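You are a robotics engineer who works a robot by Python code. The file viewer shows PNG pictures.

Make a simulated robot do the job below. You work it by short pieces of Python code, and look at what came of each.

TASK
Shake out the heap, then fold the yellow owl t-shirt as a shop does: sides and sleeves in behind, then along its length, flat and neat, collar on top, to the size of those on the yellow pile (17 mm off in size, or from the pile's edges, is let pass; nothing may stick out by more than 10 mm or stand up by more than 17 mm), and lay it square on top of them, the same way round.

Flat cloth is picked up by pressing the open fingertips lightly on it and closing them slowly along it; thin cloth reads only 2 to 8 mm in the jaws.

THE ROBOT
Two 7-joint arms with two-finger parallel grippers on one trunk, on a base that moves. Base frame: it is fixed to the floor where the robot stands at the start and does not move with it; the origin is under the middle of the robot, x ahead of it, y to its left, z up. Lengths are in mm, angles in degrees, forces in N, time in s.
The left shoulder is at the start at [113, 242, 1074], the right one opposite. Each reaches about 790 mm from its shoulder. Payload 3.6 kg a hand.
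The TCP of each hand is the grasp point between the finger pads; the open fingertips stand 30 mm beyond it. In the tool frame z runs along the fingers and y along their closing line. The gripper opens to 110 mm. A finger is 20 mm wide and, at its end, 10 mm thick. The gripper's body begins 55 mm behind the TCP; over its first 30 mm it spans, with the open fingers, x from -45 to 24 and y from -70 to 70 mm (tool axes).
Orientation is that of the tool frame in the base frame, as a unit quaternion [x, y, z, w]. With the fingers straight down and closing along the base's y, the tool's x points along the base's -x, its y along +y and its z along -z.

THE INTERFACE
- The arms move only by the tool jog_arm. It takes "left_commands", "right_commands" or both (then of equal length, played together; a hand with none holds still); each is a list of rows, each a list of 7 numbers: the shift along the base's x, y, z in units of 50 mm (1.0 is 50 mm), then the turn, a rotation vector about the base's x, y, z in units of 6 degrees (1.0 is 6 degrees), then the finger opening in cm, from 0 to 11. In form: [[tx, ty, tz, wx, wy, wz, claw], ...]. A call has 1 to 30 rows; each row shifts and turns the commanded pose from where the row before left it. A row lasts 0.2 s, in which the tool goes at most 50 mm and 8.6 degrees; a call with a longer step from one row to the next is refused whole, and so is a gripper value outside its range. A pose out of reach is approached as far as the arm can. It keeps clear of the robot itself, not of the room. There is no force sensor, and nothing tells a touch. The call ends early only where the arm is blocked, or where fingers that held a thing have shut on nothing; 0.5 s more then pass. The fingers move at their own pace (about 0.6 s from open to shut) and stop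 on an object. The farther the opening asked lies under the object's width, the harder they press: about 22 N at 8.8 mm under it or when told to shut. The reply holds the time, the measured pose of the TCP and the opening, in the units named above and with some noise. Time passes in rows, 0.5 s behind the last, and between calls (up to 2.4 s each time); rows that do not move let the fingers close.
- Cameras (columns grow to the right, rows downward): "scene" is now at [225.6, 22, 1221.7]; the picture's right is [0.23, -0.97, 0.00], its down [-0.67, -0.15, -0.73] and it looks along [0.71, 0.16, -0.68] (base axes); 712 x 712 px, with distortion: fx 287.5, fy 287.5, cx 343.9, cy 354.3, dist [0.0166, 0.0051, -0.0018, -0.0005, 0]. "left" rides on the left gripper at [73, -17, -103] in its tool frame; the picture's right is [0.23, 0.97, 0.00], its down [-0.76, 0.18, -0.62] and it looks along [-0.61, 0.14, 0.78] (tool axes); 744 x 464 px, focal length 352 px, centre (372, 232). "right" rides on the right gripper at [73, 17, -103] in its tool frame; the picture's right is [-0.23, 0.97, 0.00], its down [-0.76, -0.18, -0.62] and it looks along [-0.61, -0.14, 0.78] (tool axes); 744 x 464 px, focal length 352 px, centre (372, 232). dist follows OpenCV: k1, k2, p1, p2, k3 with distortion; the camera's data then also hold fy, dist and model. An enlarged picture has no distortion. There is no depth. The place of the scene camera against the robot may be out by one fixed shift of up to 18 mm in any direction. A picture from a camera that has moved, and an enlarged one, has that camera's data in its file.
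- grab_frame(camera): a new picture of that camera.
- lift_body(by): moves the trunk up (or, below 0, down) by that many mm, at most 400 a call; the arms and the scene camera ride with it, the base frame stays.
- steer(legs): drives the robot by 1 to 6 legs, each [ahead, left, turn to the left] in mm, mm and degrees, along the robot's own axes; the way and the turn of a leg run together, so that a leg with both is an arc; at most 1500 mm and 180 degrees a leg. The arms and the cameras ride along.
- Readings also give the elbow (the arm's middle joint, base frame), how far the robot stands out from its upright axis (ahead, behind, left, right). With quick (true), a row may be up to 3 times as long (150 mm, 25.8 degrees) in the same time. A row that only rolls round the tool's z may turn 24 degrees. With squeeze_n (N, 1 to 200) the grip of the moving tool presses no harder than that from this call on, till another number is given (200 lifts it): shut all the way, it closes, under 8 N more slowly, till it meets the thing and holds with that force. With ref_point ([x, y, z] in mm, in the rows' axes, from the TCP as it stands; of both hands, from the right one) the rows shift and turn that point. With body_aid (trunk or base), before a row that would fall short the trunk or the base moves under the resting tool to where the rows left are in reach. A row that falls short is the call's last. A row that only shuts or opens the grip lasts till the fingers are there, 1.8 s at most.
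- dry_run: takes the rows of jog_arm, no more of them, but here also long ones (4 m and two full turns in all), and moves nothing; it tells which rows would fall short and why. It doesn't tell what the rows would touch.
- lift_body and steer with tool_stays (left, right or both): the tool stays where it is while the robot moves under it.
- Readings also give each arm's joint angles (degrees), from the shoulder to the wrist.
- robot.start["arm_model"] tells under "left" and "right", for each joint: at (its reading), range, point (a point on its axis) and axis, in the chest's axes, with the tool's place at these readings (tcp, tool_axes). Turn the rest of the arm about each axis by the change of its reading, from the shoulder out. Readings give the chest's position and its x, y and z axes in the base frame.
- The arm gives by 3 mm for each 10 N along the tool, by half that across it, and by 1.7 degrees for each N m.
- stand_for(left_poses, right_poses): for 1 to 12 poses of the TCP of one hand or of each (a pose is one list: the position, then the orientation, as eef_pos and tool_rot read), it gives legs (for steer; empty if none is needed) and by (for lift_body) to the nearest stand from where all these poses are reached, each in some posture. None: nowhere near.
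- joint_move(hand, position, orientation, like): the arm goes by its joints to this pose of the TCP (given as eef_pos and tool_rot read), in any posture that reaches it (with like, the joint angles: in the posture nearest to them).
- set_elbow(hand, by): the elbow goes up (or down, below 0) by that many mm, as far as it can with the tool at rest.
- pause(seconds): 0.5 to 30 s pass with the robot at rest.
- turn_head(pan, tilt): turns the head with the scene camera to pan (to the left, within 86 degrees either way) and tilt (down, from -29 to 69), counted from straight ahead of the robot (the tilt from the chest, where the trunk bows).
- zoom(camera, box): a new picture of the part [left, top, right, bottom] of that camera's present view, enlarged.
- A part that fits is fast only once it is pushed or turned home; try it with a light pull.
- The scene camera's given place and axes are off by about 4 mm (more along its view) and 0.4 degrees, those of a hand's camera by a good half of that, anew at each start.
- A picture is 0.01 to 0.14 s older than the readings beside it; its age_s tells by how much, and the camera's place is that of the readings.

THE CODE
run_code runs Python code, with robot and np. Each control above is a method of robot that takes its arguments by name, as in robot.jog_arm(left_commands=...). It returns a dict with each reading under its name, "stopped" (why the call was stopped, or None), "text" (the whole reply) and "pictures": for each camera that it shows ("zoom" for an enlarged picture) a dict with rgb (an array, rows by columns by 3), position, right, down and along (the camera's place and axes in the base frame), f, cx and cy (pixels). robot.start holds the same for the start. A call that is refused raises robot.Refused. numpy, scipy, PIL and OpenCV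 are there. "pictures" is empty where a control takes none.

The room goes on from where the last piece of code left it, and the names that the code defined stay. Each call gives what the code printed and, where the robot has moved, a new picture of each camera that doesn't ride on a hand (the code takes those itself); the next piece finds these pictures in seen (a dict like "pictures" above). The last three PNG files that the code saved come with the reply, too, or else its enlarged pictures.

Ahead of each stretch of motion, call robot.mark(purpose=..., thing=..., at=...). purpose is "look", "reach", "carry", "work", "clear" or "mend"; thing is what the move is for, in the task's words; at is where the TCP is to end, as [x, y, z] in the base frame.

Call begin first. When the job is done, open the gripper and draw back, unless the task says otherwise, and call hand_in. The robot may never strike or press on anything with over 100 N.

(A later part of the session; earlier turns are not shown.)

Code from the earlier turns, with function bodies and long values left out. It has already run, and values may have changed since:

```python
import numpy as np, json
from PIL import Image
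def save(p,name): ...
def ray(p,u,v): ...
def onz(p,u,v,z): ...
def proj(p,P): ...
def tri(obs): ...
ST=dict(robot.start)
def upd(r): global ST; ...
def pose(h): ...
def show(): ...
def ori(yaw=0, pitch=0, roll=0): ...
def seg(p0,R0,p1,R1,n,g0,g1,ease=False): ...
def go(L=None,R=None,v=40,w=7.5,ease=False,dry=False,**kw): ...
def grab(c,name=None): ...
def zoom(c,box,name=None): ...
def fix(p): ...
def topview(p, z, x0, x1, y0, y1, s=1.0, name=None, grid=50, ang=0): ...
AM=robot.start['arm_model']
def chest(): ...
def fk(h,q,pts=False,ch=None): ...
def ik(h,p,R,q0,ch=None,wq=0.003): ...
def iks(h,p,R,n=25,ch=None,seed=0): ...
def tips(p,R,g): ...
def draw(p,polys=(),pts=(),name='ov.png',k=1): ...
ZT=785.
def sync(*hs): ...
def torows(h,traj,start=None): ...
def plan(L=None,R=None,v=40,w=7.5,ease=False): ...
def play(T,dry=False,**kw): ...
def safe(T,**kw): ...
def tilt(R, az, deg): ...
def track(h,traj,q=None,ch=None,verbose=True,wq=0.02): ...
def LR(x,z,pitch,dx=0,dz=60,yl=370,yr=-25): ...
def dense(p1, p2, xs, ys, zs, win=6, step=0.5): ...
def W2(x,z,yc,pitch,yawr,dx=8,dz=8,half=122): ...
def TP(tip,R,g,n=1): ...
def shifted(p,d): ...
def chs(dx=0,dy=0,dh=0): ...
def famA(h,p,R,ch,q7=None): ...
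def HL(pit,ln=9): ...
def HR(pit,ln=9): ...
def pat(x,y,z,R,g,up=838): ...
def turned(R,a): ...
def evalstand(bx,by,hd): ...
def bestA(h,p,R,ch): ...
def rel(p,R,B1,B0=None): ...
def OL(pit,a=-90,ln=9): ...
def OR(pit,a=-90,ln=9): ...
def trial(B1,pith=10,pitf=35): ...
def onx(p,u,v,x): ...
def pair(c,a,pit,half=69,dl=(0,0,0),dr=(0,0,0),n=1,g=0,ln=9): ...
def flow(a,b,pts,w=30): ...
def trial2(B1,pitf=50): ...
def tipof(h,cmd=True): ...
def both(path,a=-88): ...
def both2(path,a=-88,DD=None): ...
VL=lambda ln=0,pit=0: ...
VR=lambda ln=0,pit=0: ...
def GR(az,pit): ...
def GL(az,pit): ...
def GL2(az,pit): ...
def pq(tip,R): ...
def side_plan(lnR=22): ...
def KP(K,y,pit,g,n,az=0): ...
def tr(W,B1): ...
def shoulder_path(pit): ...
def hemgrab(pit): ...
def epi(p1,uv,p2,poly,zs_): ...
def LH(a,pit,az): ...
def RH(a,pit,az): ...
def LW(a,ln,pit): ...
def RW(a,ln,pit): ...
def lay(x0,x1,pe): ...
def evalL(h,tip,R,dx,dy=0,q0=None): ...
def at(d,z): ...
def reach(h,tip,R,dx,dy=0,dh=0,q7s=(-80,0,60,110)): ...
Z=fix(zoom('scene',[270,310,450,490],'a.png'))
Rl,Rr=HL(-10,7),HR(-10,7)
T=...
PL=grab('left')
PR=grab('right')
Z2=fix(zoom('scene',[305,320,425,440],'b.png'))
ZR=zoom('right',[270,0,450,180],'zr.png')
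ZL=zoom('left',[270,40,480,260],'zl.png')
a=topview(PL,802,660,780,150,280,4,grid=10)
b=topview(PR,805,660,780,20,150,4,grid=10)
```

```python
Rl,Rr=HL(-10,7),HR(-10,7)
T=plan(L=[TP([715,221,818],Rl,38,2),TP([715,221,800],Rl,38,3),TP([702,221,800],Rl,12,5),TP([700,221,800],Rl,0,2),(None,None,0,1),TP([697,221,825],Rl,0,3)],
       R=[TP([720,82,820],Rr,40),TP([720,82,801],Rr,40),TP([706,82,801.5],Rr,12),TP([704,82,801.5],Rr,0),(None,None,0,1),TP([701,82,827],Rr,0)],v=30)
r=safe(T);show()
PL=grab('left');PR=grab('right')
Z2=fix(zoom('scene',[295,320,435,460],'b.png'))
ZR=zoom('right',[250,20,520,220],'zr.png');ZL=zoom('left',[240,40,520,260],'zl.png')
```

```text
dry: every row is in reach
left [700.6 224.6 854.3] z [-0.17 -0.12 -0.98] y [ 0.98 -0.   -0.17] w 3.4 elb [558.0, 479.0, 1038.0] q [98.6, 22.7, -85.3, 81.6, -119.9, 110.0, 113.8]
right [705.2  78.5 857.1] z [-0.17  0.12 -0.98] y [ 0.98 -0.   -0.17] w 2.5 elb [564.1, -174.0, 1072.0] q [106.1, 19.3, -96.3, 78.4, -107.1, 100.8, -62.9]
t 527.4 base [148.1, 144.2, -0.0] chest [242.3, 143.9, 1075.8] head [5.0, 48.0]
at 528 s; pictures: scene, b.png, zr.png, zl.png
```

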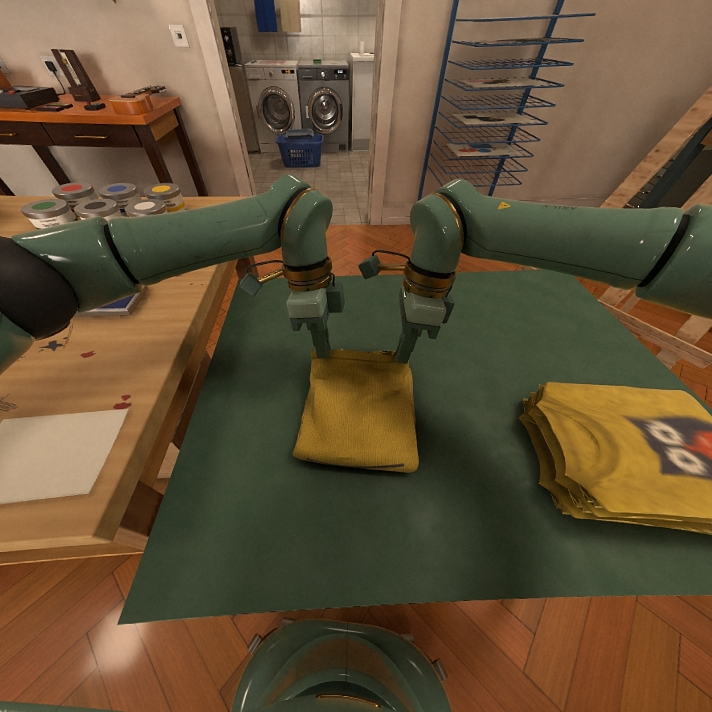

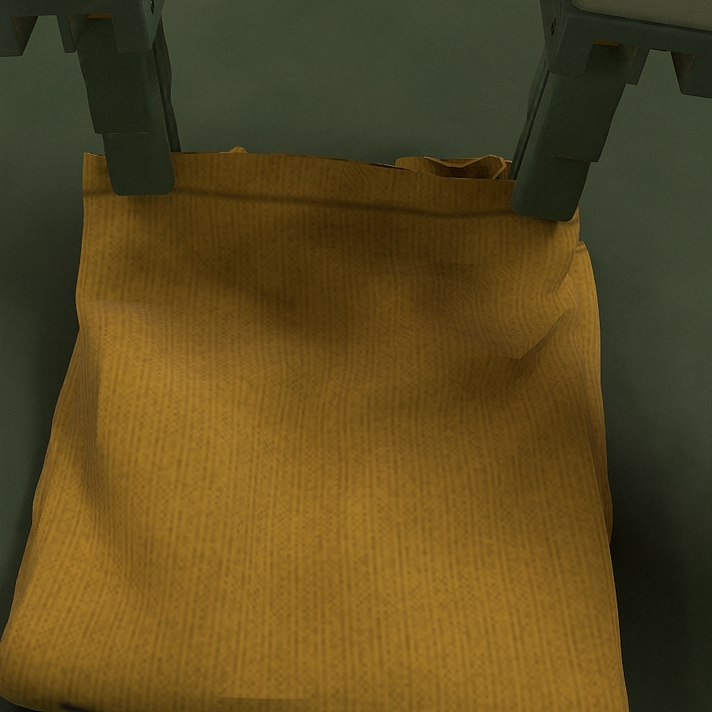

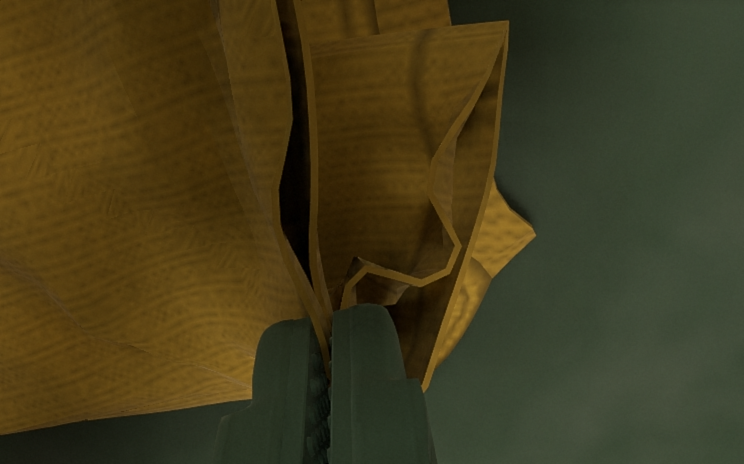

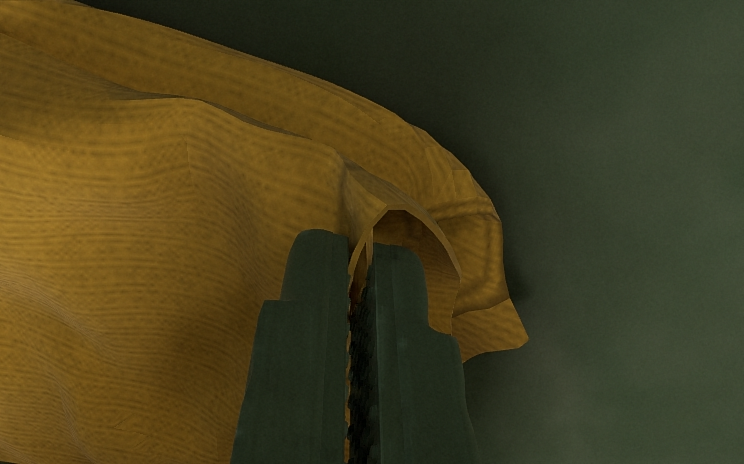

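```python
robot.mark(purpose='work',thing='t-shirt: set the hem back inside the collar',at=[689,224,835])
T=plan(L=[TP([676,221,845],Rl,0,3),TP([678,221,825],Rl,0,2),TP([684,221,804],HL(-14,7),0,3)],
       R=[TP([679,82,847],Rr,0),TP([681,82,827],Rr,0),TP([687,82,806],HR(-14,7),0)],v=30)
r=safe(T);show()
PL=grab('left');PR=grab('right')
Z=fix(zoom('scene',[270,310,450,490]))
topview(Z,ZT+18,490,800,0,300,2.5,'top.png',grid=25)
ZR=zoom('right',[250,20,520,220],'zr.png');ZL=zoom('left',[240,40,520,260],'zl.png')
```

```text
dry: every row is in reach
left [689.9 224.8 833.3] z [-0.24 -0.12 -0.96] y [ 0.97 -0.   -0.24] w 3.4 elb [557.0, 477.0, 1025.1] q [96.2, 22.4, -85.9, 80.4, -118.4, 110.0, 112.9]
right [693.   78.8 836.7] z [-0.24  0.12 -0.96] y [ 0.97 -0.   -0.24] w 2.5 elb [564.1, -172.9, 1059.1] q [103.8, 19.0, -97.0, 77.8, -105.7, 101.0, -63.4]
t 529.6 base [148.1, 144.2, -0.0] chest [242.2, 143.8, 1075.8] head [5.0, 48.0]
at 530 s; pictures: scene, top.png, zr.png, zl.png
```

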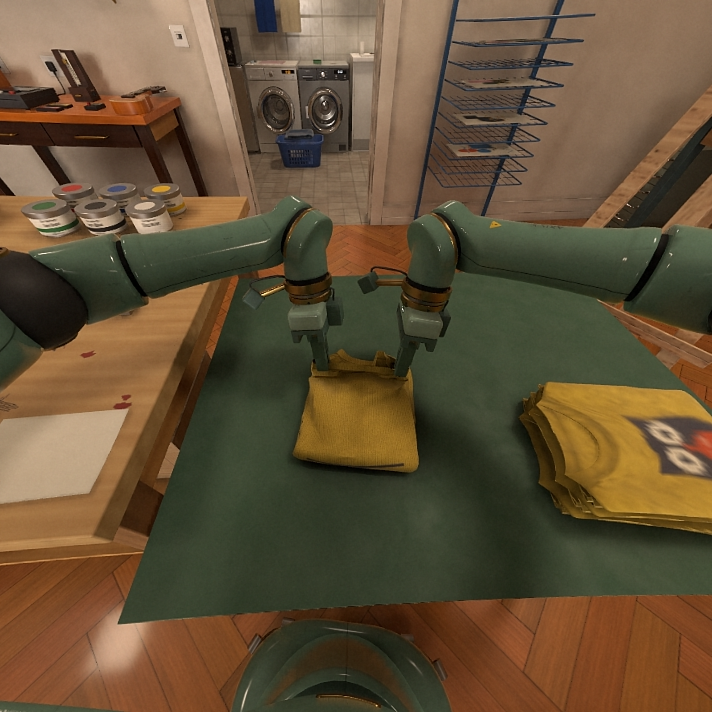

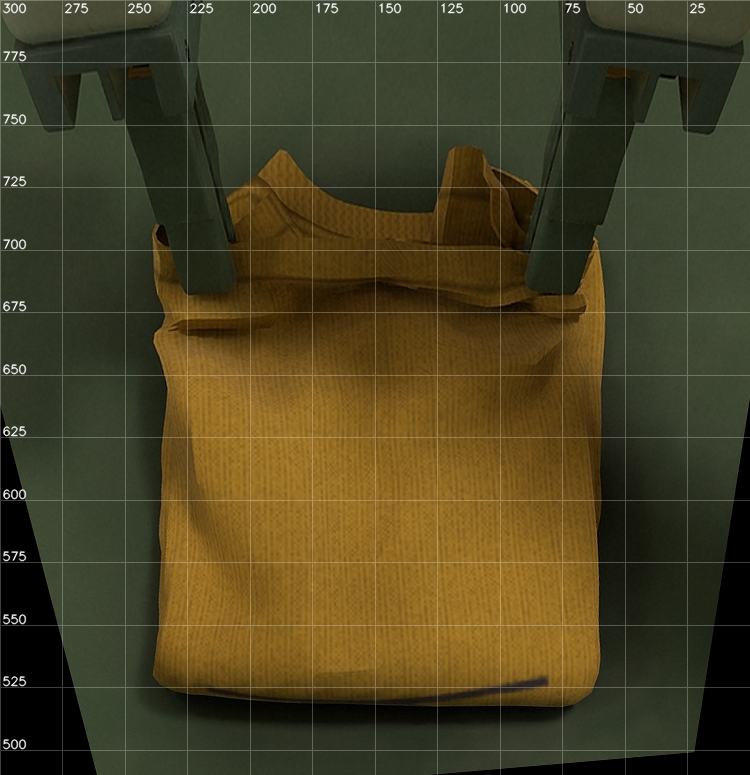

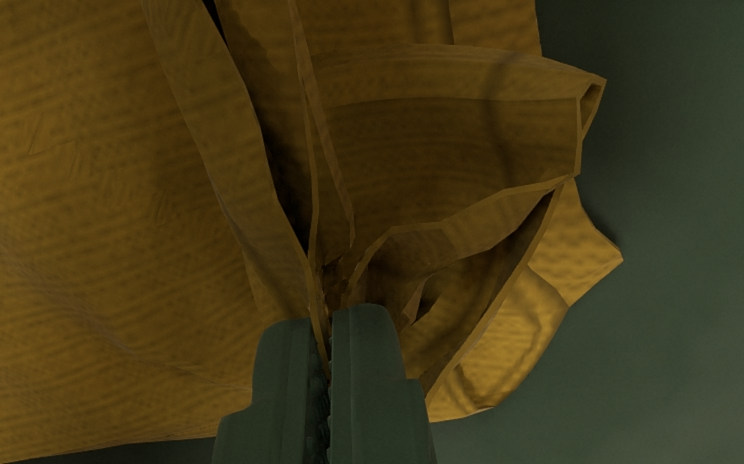

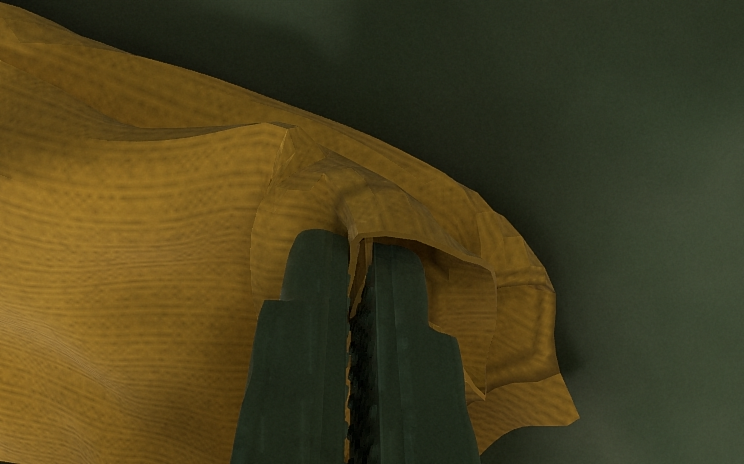

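```python
def SL(a,pit): return LH(a,pit,180+a)
def SR(a,pit): return RH(-a,pit,180-a)
uL=lambda a:np.array([np.cos(np.radians(a)),np.sin(np.radians(a)),0]);uR=lambda a:uL(-a)
aL,aR=20,28
NL=np.array([686,214,0.]);NR=np.array([689,91,0.])   # near finger's inner edge
def sc(N,u,g,pit,z): q=N+u*g/2*np.cos(np.radians(pit));q[2]=z;return q
T=plan(L=[TP([693,221,812],HL(-12,7),0,2),TP([701,221,807],HL(-12,7),0,2),TP([705,221,805],HL(-12,7),14,2),TP([712,221,812],HL(-12,7),20,2),TP([716,222,828],SL(8,14),34,2),TP(sc(NL,uL(aL),54,15,836),SL(aL,15),54,2)],
       R=[TP([697,82,814],HR(-12,7),0),TP([705,82,809],HR(-12,7),0),TP([709,82,807],HR(-12,7),14),TP([716,82,814],HR(-12,7),20),TP([718,80,830],SR(12,14),34),TP(sc(NR,uR(aR),54,15,838),SR(aR,15),54)],v=30)
r=safe(T);show()
PL=grab('left');PR=grab('right')
Z=fix(zoom('scene',[270,310,450,490],'a.png'))
ZR=zoom('right',[250,0,540,200]);ZL=zoom('left',[230,40,520,240])
def foot(tip,R,g): p,_,_,_=TP(tip,R,g);return list(tips(p,R,g))
draw(ZR,foot(sc(NR,uR(aR),54,15,794),SR(aR,15),54),[],'zr.png');draw(ZL,foot(sc(NL,uL(aL),54,15,791),SL(aL,15),54),[],'zl.png')
```

```text
dry: every row is in reach
left [716.7 226.  865.1] z [-0.24 -0.09 -0.97] y [ 0.91  0.33 -0.26] w 53.9 elb [566.0, 456.0, 1048.9] q [100.8, 18.3, -86.5, 71.5, -119.4, 116.6, 124.8]
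right [718.5  75.5 868.8] z [-0.23  0.12 -0.97] y [ 0.85 -0.45 -0.26] w 53.9 elb [567.0, -160.8, 1076.0] q [106.9, 16.9, -96.2, 70.8, -105.6, 106.0, -42.9]
t 532.8 base [148.1, 144.2, -0.0] chest [242.4, 144.0, 1075.8] head [5.0, 48.0]
at 533 s; pictures: scene, a.png, zr.png, zl.png
```

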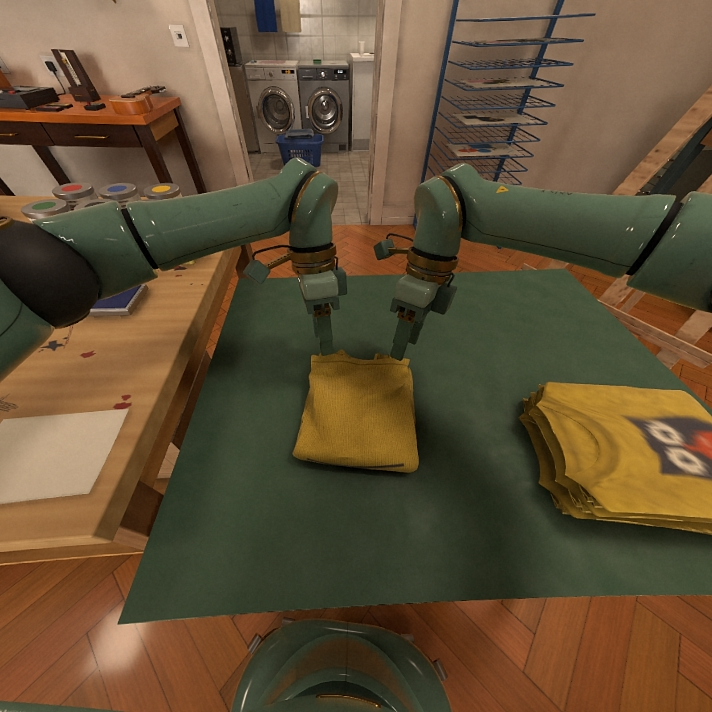

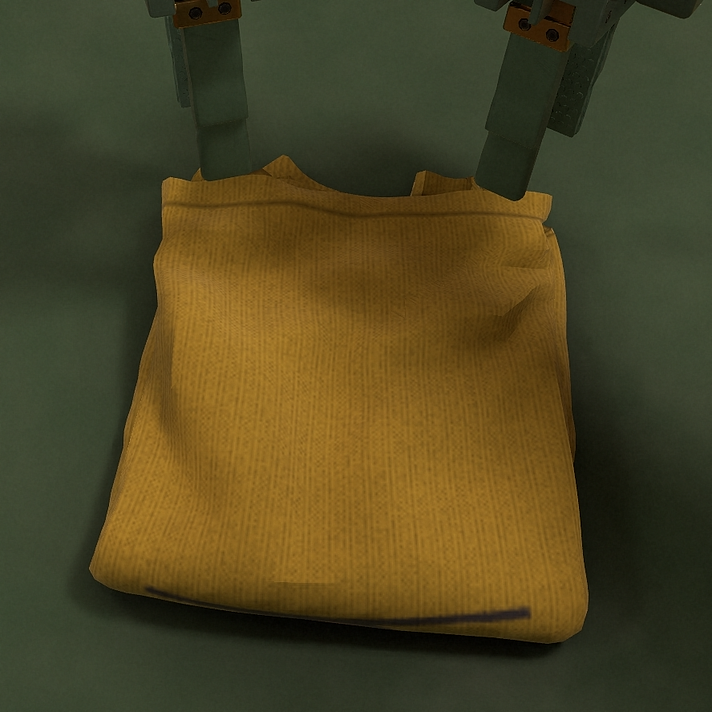

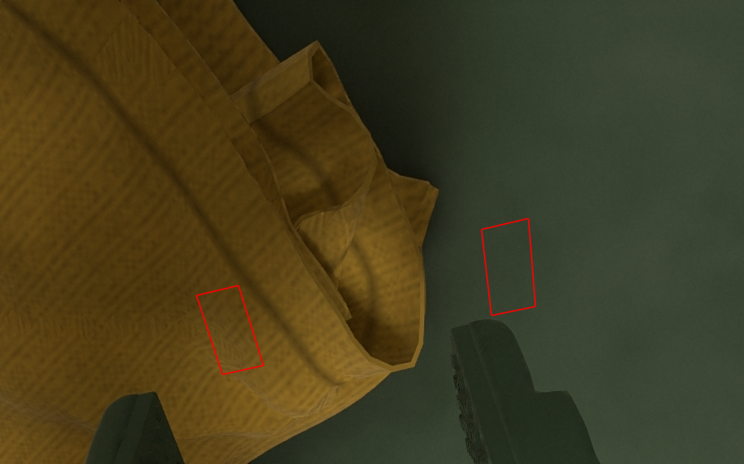

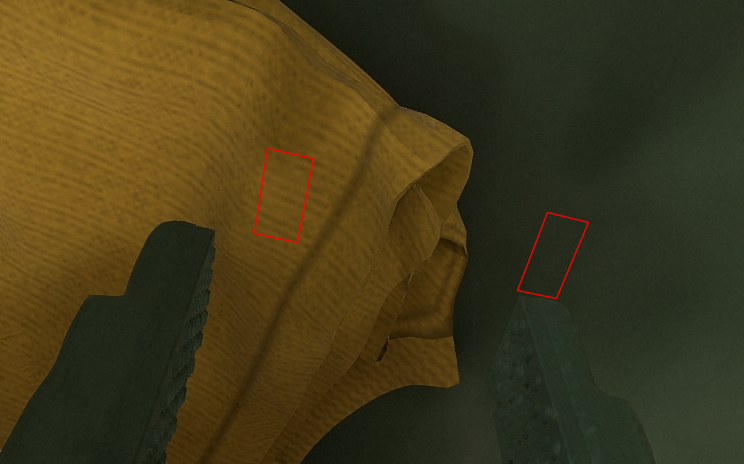

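```python
b=ST['robot x, y, heading']
def marg(h,W,st,q0):
    ch=chs(st[0]-b[0],st[1]-b[1],st[2]-b[2]);lo,hi=np.array(AM[h]['range']).T
    q,e=ik(h,W[0],W[1],q0,ch,0.01)
    return q,e,np.minimum(q-lo,hi-q).min()
PS=[pair([574,-312,1050],-90,-15,58,ln=14),pair([574,-245,960],-90,-28,58,ln=14),pair([574,-152,860],-90,-36,58,ln=14),pair([574,-100,875],-90,-30,58,ln=14)]
def edge_d(x,y): # distance to the table's near edge
    A=np.array([344,386.]);B=np.array([453,-443.]);u=(B-A)/np.linalg.norm(B-A);return abs(u[0]*(y-A[1])-u[1]*(x-A[0]))
res=[]
for hd in(-25,-40,-55):
  for by in(100,40,-20,-80):
    bx=round(344+(386-by)*0.1315-222)
    out=[];ok=True;ms=[]
    for i,h in enumerate(('left','right')):
        q=[115,15,-95,70,-110,100,50] if h=='left' else [115,15,-95,100,-110,100,-20]
        for P in PS:
            q,e,m=marg(h,P[i],(bx,by,hd),q);out.append(int(m) if e<1 else -int(e)-1)
    print((bx,by,hd),out)
```

```text
(160, 100, -25) [-32, 28, 46, 39, 27, 15, 17, 20]
(167, 40, -25) [9, 39, 34, 29, 23, 16, 15, 11]
(175, -20, -25) [26, 44, 25, 20, 22, 19, 4, 0]
(183, -80, -25) [38, 32, 17, 14, 23, 20, -15, -37]
(160, 100, -40) [26, 52, 29, 23, 34, 30, 11, 7]
(167, 40, -40) [41, 39, 19, 15, 33, 26, 0, -5]
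(175, -20, -40) [46, 27, 11, 8, 32, 16, -26, -47]
(183, -80, -40) [43, 17, 5, 4, 28, 7, -68, -91]
(160, 100, -55) [45, 35, 16, 11, 26, 16, -5, -23]
(167, 40, -55) [44, 24, 8, 5, 23, 9, -40, -60]
(175, -20, -55) [40, 14, 2, 1, 18, 2, -77, -99]
(183, -80, -55) [29, 6, 0, 0, 12, -24, -116, -139]
at 533 s; pictures: none, as the robot has not moved
```

```python
robot.mark(purpose='reach',thing='open end of the folded yellow owl t-shirt',at=[705,85,821])
def scoop(N,a,S,u,dz):
    return [TP(sc(N,u,54,15,812+dz),S(a,15),54,2),TP(sc(N,u,54,15,791.5+dz),S(a,15),54,3),TP(sc(N,u,54,15,791.5+dz),S(a,15),54,1),
            TP(sc(N,u,41,19,791.5+dz),S(a,19),41,3),TP(sc(N,u,28,24,791.5+dz),S(a,24),28,3),TP(sc(N,u,13,24,792+dz),S(a,24),13,3),TP(sc(N,u,10,24,792.5+dz),S(a,24),0,2),(None,None,0,2)]
T=plan(L=scoop(NL,aL,SL,uL(aL),-3),R=scoop(NR,aR,SR,uR(aR),0),v=30)
r=safe(T);show()
ZR=zoom('right',[250,20,520,220]);ZL=zoom('left',[240,40,510,240])
Image.fromarray(np.vstack([ZL['rgb'],ZR['rgb']])).save('hands0.png')
if min(ST['left_width'],ST['right_width'])>3:
    robot.mark(purpose='carry',thing='folded yellow owl t-shirt to the yellow pile',at=[520,-135,885])
    pl,pr=tipof('left'),tipof('right')
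    r=safe(plan(L=[TP(pl+[-6,1,42],SL(16,20),0,5)],R=[TP(pr+[-6,-1,42],SR(22,20),0)],v=30));show()
ZR=zoom('right',[200,0,560,260]);ZL=zoom('left',[200,20,560,280])
Image.fromarray(np.vstack([ZL['rgb'],ZR['rgb']])).save('hands.png')
Z=fix(zoom('scene',[270,310,450,490],'a.png'))
```

```text
dry: every row is in reach
left [701.1 219.8 817.9] z [-0.38 -0.14 -0.91] y [ 0.86  0.31 -0.41] w 7.1 elb [564.1, 445.2, 1016.9] q [94.8, 16.4, -86.8, 65.5, -115.5, 116.1, 120.4]
right [703.1  83.4 821.5] z [-0.36  0.19 -0.91] y [ 0.81 -0.43 -0.41] w 7.1 elb [567.1, -152.9, 1040.0] q [100.1, 15.3, -95.9, 65.2, -101.3, 105.3, -47.5]
t 542.1 base [148.1, 144.2, -0.0] chest [242.2, 143.8, 1075.8] head [5.0, 48.0]
dry: every row is in reach
left [693.3 219.3 860.5] z [-0.33 -0.09 -0.94] y [ 0.9   0.26 -0.35] w 6.8 elb [565.2, 455.0, 1043.8] q [99.9, 18.3, -87.1, 73.0, -116.3, 118.5, 121.5]
right [695.8  84.2 864.4] z [-0.32  0.13 -0.94] y [ 0.87 -0.36 -0.34] w 7.1 elb [567.0, -160.2, 1067.1] q [105.0, 16.6, -94.9, 72.0, -104.3, 109.1, -48.4]
t 543.7 base [148.1, 144.2, -0.0] chest [242.3, 143.8, 1076.5] head [5.0, 48.0]
at 544 s; pictures: scene, hands0.png, hands.png, a.png
```

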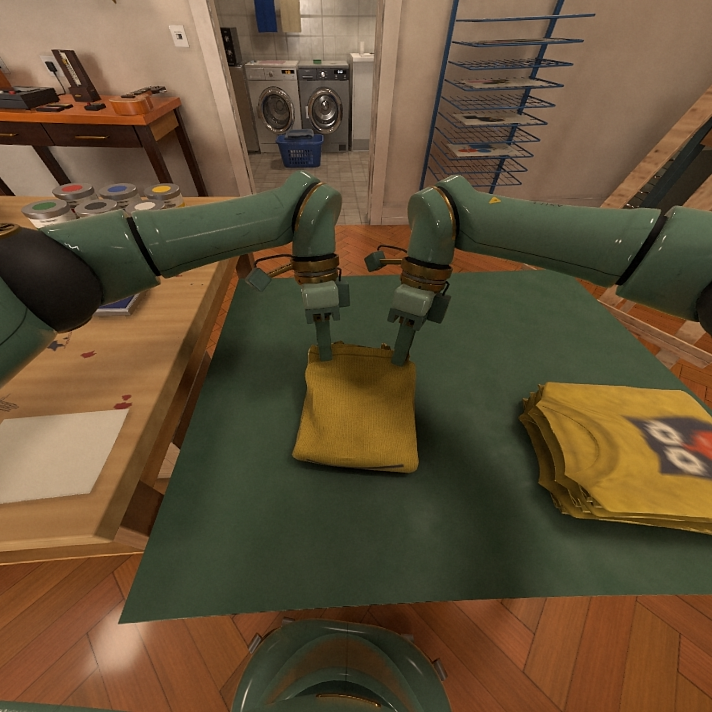

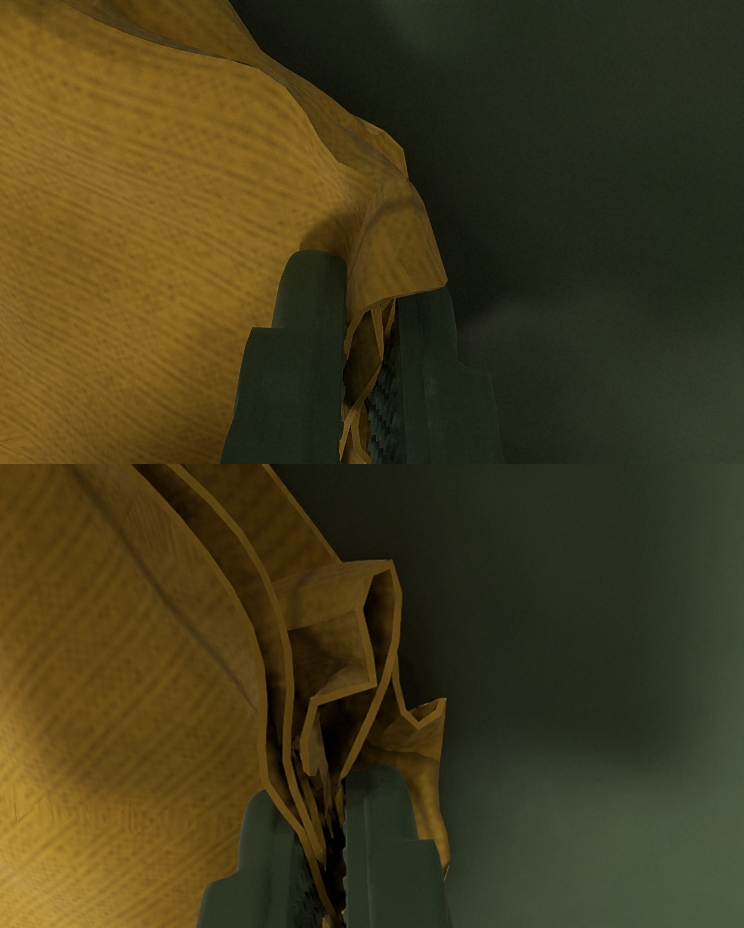

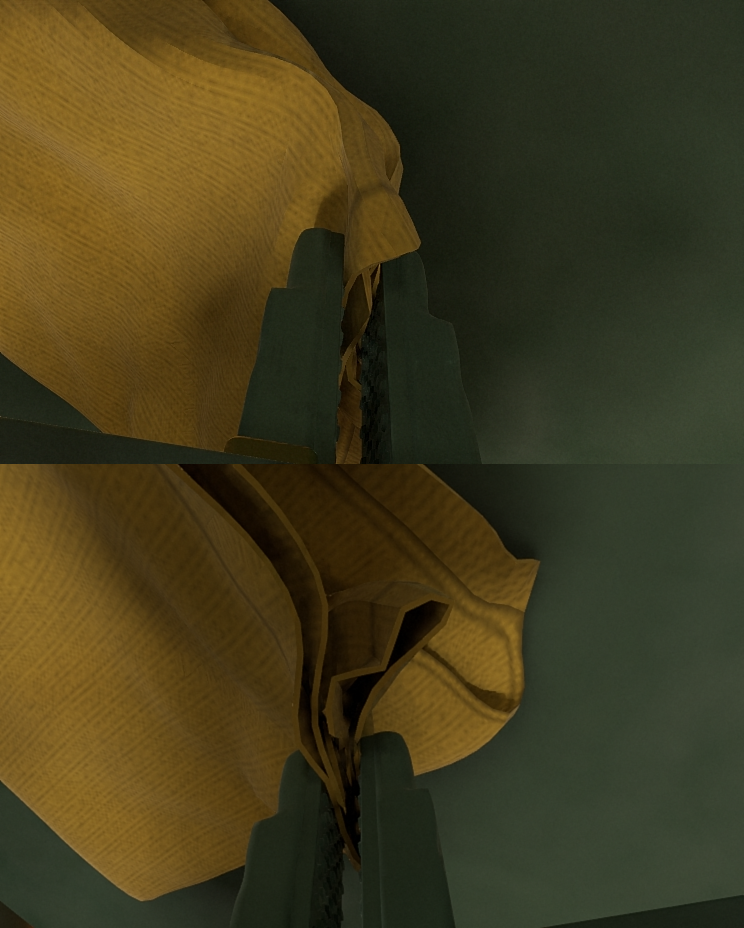

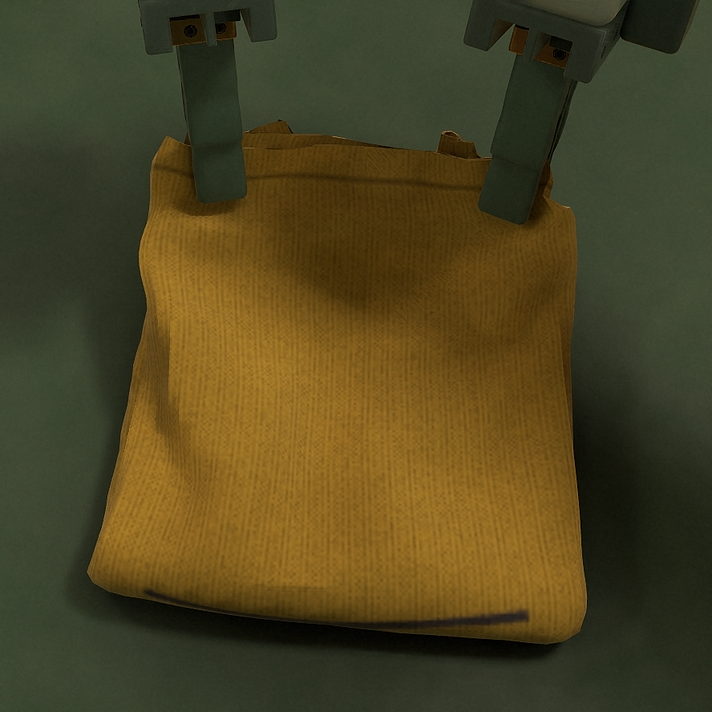

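```python
ZRa=zoom('right',[380,0,520,170],'zr0.png')
robot.mark(purpose='mend',thing='right corner of the folded t-shirt: grip both halves',at=[703,83,822])
pr=tipof('right')
r=safe(plan(R=[TP([692,89,815],SR(24,20),0,3)],v=30));show()
ZRb=zoom('right',[360,0,520,190],'zr1.png')
```

```text
dry: every row is in reach
left [693.  219.1 860.2] z [-0.33 -0.09 -0.94] y [ 0.9   0.26 -0.35] w 6.8 elb [565.2, 455.0, 1043.8] q [99.8, 18.3, -87.1, 72.9, -116.3, 118.5, 121.4]
right [699.7  85.1 844.3] z [-0.31  0.14 -0.94] y [ 0.86 -0.38 -0.34] w 7.1 elb [567.2, -157.1, 1055.0] q [102.7, 16.2, -94.9, 70.5, -104.9, 106.7, -46.9]
t 544.9 base [148.1, 144.2, -0.0] chest [242.0, 143.7, 1076.6] head [5.0, 48.0]
at 545 s; pictures: scene, zr0.png, zr1.png
```

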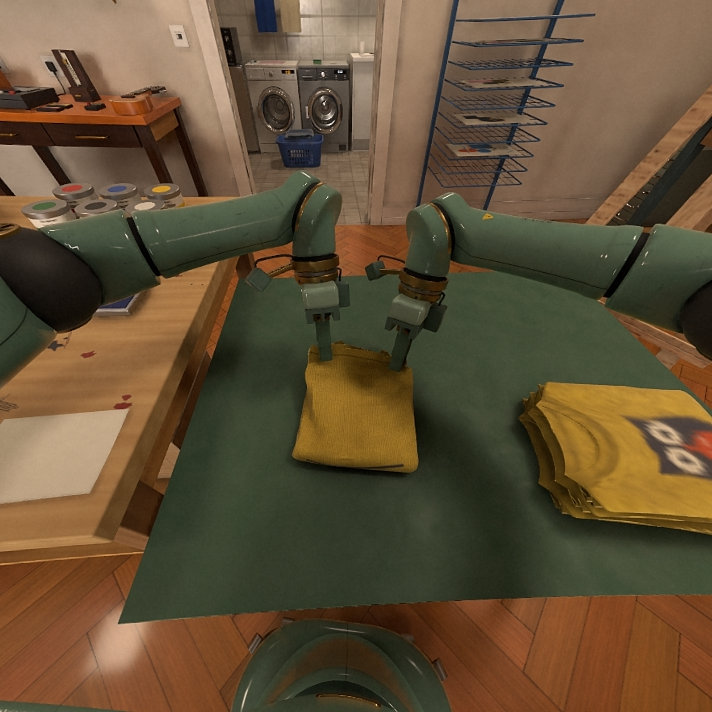

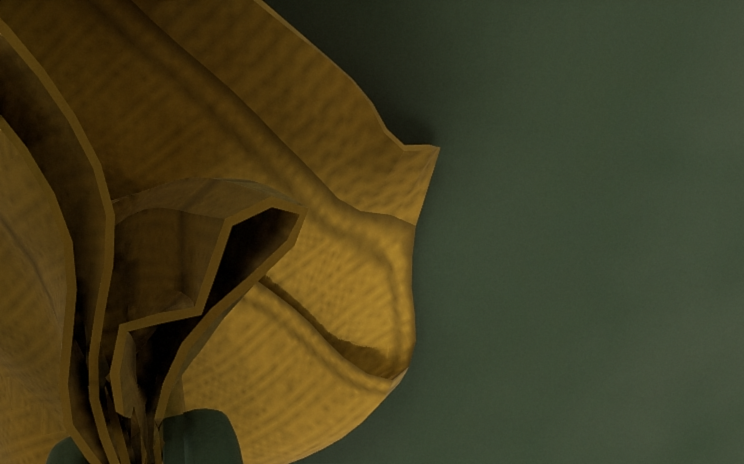

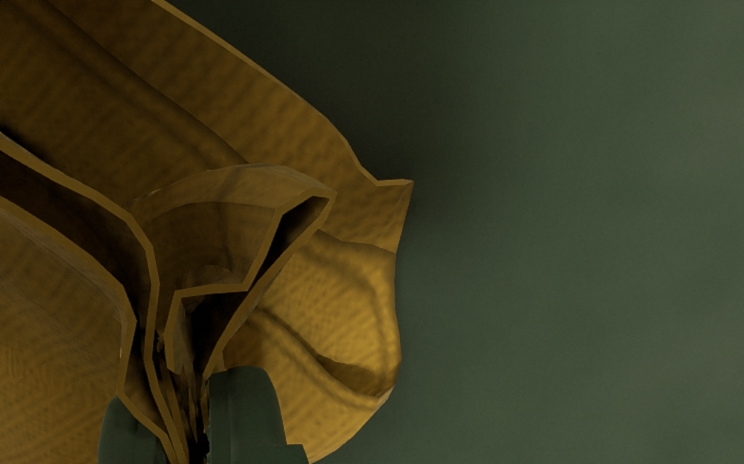

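```python
for n,a,b_ in[('tip',(439,147),(413,181)),('notch',(403,146),(377,182)),('neck end',(414,225),(395,253)),('corner',(408,367),(392,388)),('corner2',(392,378),(377,397))]:
    print(n,tri([(ZRa,*a),(ZRb,*b_)]),[onz(ZRb,*b_,z).round(0)[:2].tolist() for z in(787,795)])
Z2=fix(zoom('scene',[365,335,425,395],'b.png'))
```

```text
tip (array([731.2,  99.5, 779.8]), [0.1, 0.1]) [[733.0, 101.0], [736.0, 103.0]]
notch (array([727.8, 103.6, 785.7]), [0.1, 0.1]) [[728.0, 104.0], [731.0, 105.0]]
neck end (array([721.4,  89.5, 776.9]), [0.0, 0.0]) [[725.0, 92.0], [728.0, 94.0]]
corner (array([714.6,  72.2, 794.2]), [0.1, 0.1]) [[711.0, 69.0], [715.0, 73.0]]
corner2 (array([710.8,  71.3, 793.3]), [0.2, 0.2]) [[708.0, 69.0], [712.0, 72.0]]
at 545 s; pictures: b.png
```

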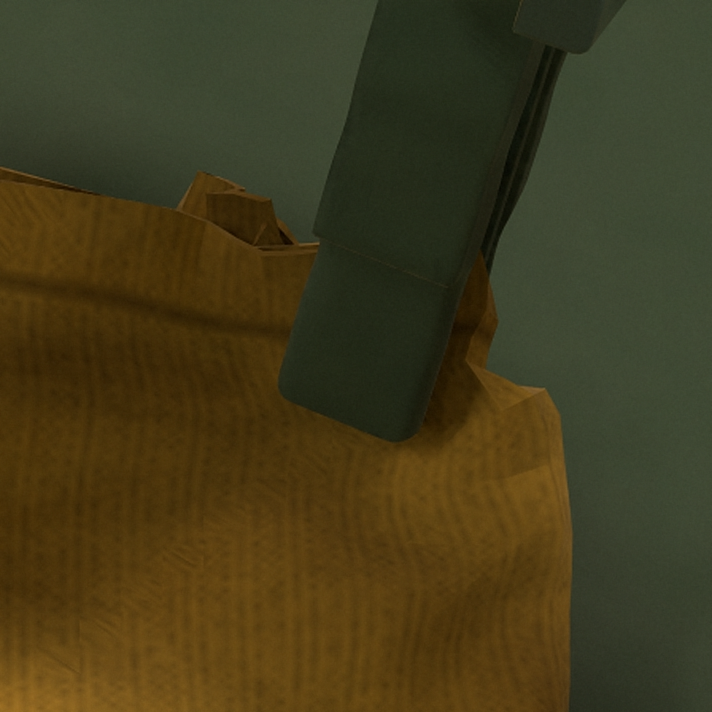

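```python
aR=44;NR=np.array([684,84,0.])
T=plan(L=[TP([690,215.5,806],SL(19,23),0,3),TP([690,215.5,794],SL(20,24),0,2),None,None,None],
       R=[TP([693,89,808],SR(26,20),0),TP([699,86,806],SR(28,20),20),TP([706,81,812],SR(30,20),30,2),TP([708,76,828],SR(36,20),42,2),TP(sc(NR,uR(aR),52,22,836),SR(aR,22),52,2)],v=30)
r=safe(T);show()
ZR=zoom('right',[250,0,540,200])
draw(ZR,foot(sc(NR,uR(aR),52,22,796),SR(aR,22),52),[],'zr.png')
Z2=fix(zoom('scene',[355,325,435,405],'b.png'))
Z=fix(zoom('scene',[270,310,450,490]));topview(Z,ZT+15,490,800,0,300,2.5,'top.png',grid=25)
```

```text
dry: every row is in reach
left [700.5 219.4 822. ] z [-0.38 -0.13 -0.92] y [ 0.86  0.31 -0.4 ] w 7.1 elb [564.0, 445.2, 1019.9] q [95.5, 16.4, -87.2, 66.1, -115.4, 116.2, 120.9]
right [708.2  59.2 865.5] z [-0.27  0.26 -0.93] y [ 0.67 -0.64 -0.37] w 52.1 elb [556.9, -196.8, 1053.1] q [101.7, 23.8, -89.7, 75.3, -103.6, 104.1, -28.4]
t 547.6 base [148.1, 144.2, -0.0] chest [242.0, 143.8, 1076.6] head [5.0, 48.0]
at 548 s; pictures: scene, zr.png, b.png, top.png
```

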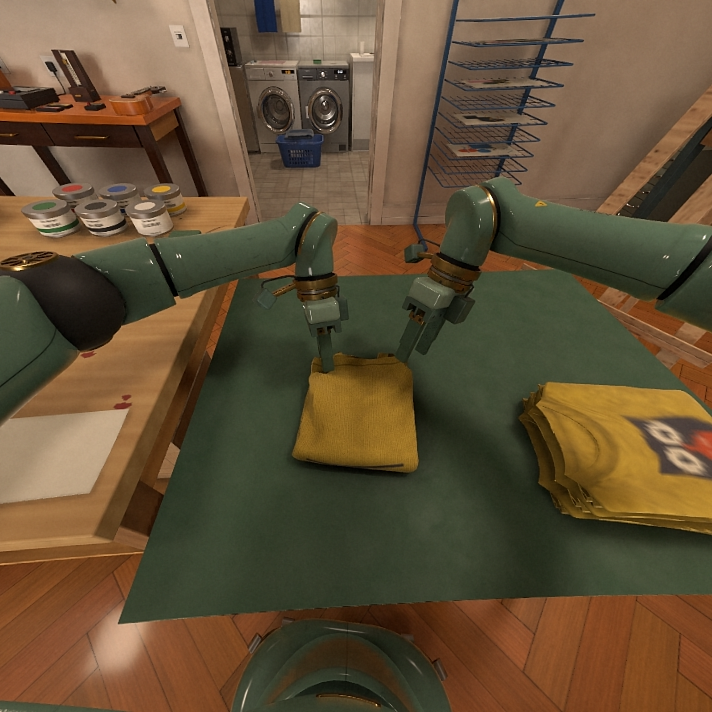

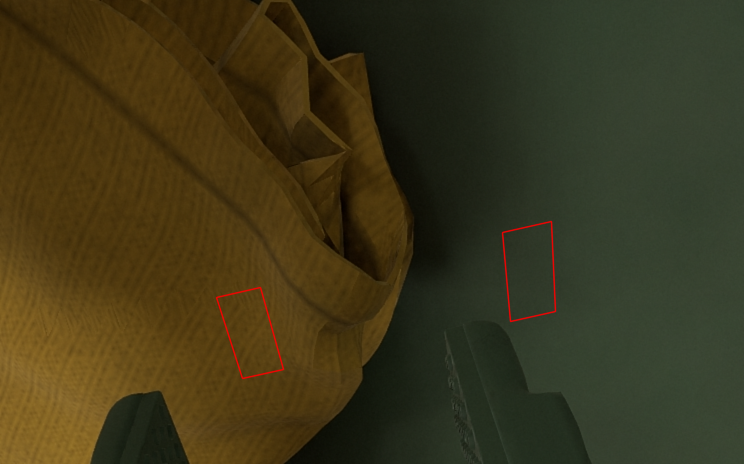

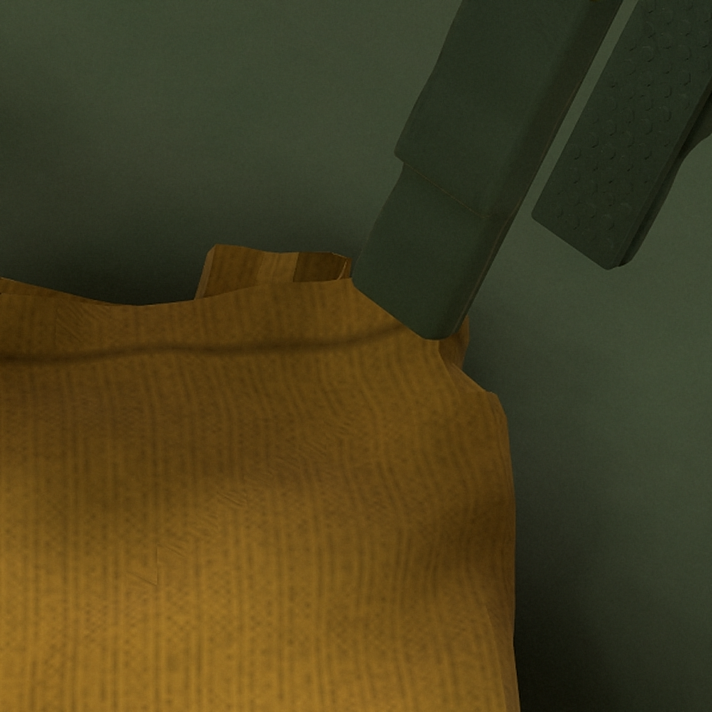

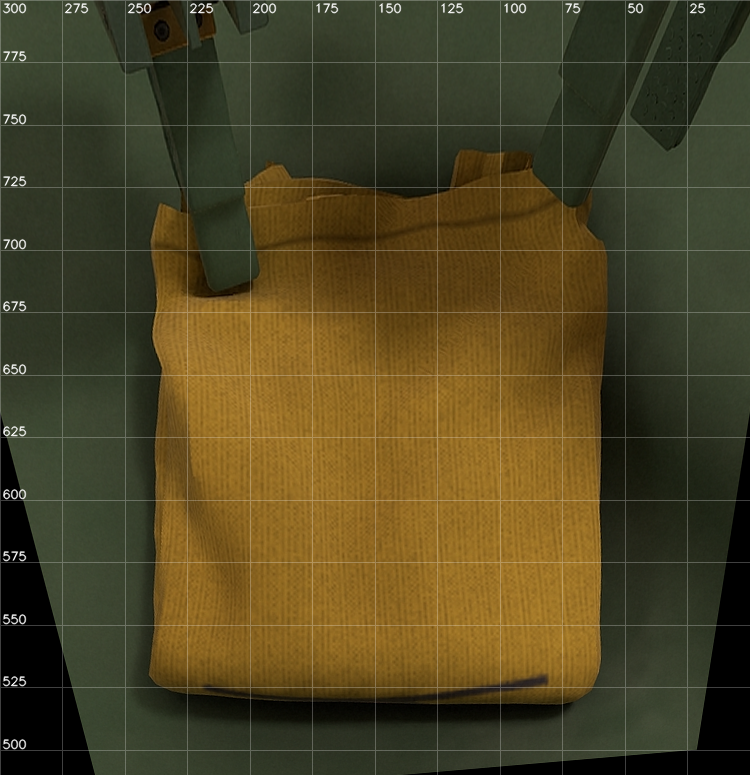

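```python
print([onz(ZR,*q,795).round(0)[:2].tolist() for q in[(413,235),(390,320),(362,368)]])
NR=np.array([680,87,0.]);u=uR(aR)
T=plan(R=[TP(sc(NR,u,52,22,814),SR(aR,22),52,2),TP(sc(NR,u,52,22,795.5),SR(aR,22),52,3),TP(sc(NR,u,52,22,795),SR(aR,22),52,1),
          TP(sc(NR,u,37,25,792.5),SR(aR,25),37,3),TP(sc(NR,u,25,28,791),SR(aR,28),25,3),TP(sc(NR,u,13,28,791.5),SR(aR,28),13,3),TP(sc(NR,u,10,28,792.5),SR(aR,28),0,2),(None,None,0,2)],v=30)
r=safe(T);show()
ZR=zoom('right',[250,20,520,220],'zr0.png')
if ST['right_width']>3:
    pl,pr=tipof('left'),tipof('right')
    r=safe(plan(L=[TP([684,216,832],SL(16,20),0,4)],R=[TP(pr+[-4,0,42],SR(36,24),0)],v=30));show()
ZR=zoom('right',[200,0,560,260]);ZL=zoom('left',[200,20,560,280])
Image.fromarray(np.vstack([ZL['rgb'],ZR['rgb']])).save('hands.png')
Z=fix(zoom('scene',[270,310,450,490],'a.png'))
```

```text
[[717.0, 72.0], [698.0, 64.0], [683.0, 62.0]]
dry: every row is in reach
left [700.5 219.3 822.1] z [-0.38 -0.13 -0.92] y [ 0.86  0.31 -0.4 ] w 7.1 elb [564.0, 445.2, 1019.9] q [95.5, 16.4, -87.2, 66.1, -115.4, 116.2, 120.9]
right [692.9  74.1 820.8] z [-0.34  0.32 -0.88] y [ 0.63 -0.62 -0.47] w 9.0 elb [553.9, -192.1, 1019.1] q [95.0, 22.7, -88.6, 73.6, -101.1, 100.3, -28.7]
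t 556.7 base [148.1, 144.2, -0.0] chest [241.9, 143.8, 1076.6] head [5.0, 48.0]
dry: every row is in reach
left [693.4 219.3 860.6] z [-0.33 -0.1  -0.94] y [ 0.9   0.26 -0.34] w 6.8 elb [565.1, 455.9, 1044.0] q [100.0, 18.4, -87.2, 73.2, -116.1, 118.2, 122.1]
right [687.8  76.9 864. ] z [-0.33  0.24 -0.91] y [ 0.74 -0.54 -0.41] w 8.7 elb [559.9, -186.9, 1052.9] q [101.9, 21.7, -90.7, 76.6, -102.1, 105.6, -33.6]
t 558.1 base [148.1, 144.2, -0.0] chest [242.4, 143.7, 1076.5] head [5.0, 48.0]
at 558 s; pictures: scene, zr0.png, hands.png, a.png
```

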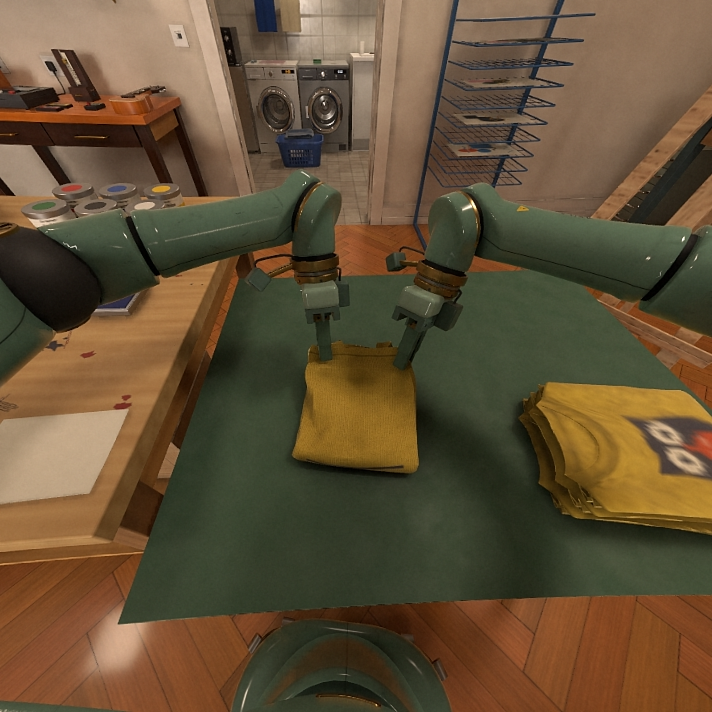

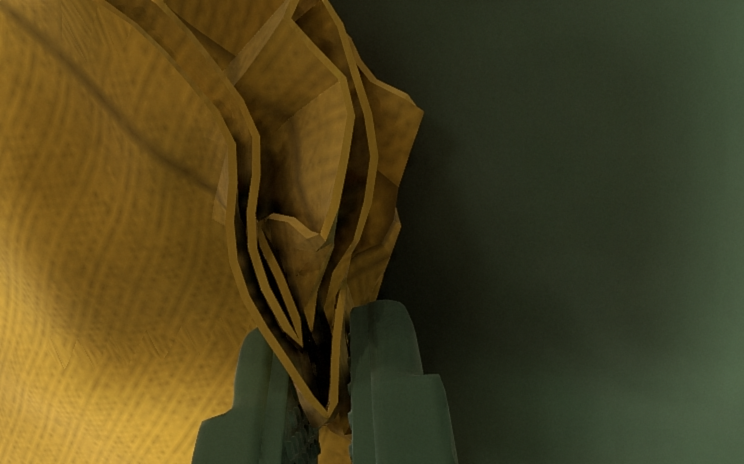

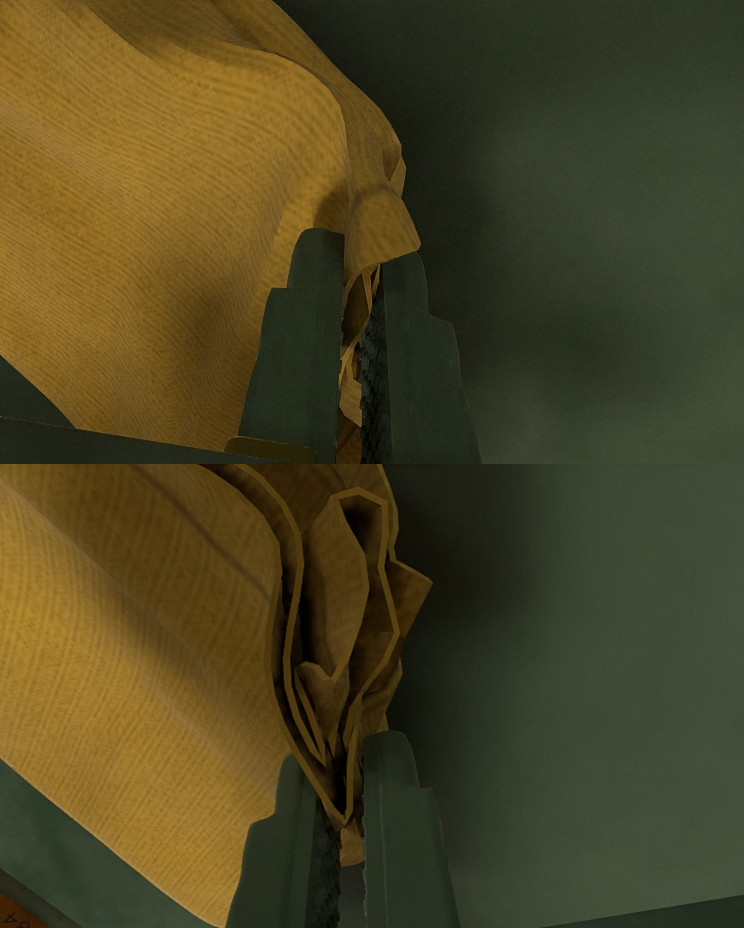

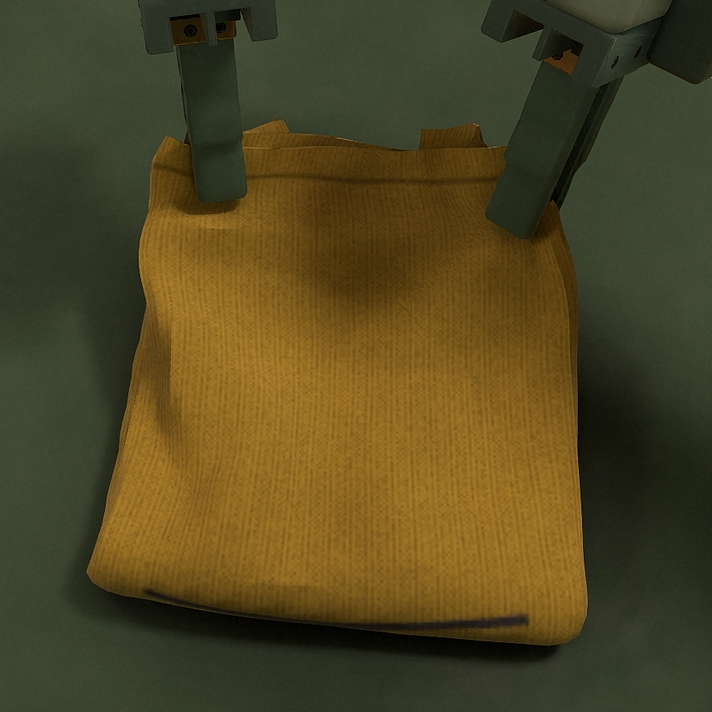

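```python
robot.mark(purpose='carry',thing='folded yellow owl t-shirt to the yellow pile',at=[505,-135,885])
print(tipof('left'),tipof('right'))
T=plan(L=[TP([645,216,912],tilt(turned(HL(0,9),9),180,15),0,4),TP([590,216,960],tilt(turned(HL(0,13),3),180,7),0,3),TP([555,216,1000],HL(0,15),0,3),TP([550,216,1050],HL(0,15),0,3)],
       R=[TP([641,83,912],tilt(turned(HR(0,19),-21),180,16),0),TP([587,83,959],tilt(turned(HR(0,24),-8),180,8),0),TP([553,83,998],HR(0,27),0),TP([548,83,1048],HR(0,27),0)],v=30)
r=safe(T);show()
PL=grab('left');PR=grab('right')
Image.fromarray(np.vstack([PL['rgb'],PR['rgb']])).save('hands.png')
Z=fix(zoom('scene',[220,170,520,470],'a.png'))
```

```text
[684. 216. 832.] [679.17569673  83.93326532 834.5       ]
dry: every row is in reach
right off target by [-1.3  0.7  2.5]
left [ 549.6  224.  1080.3] z [-0.   -0.26 -0.97] y [ 1. -0.  0.] w 6.8 elb [532.0, 530.1, 1131.9] q [115.3, 32.4, -61.9, 116.9, -109.4, 124.2, 138.6]
right [ 546.7   70.1 1077.2] z [-0.    0.46 -0.89] y [ 1.   -0.   -0.01] w 8.4 elb [506.9, -280.0, 1133.8] q [117.2, 40.4, -67.0, 121.2, -94.5, 100.5, -33.5]
t 561.2 base [148.1, 144.2, -0.0] chest [242.3, 143.8, 1075.8] head [5.0, 48.0]
at 562 s; pictures: scene, hands.png, a.png
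```

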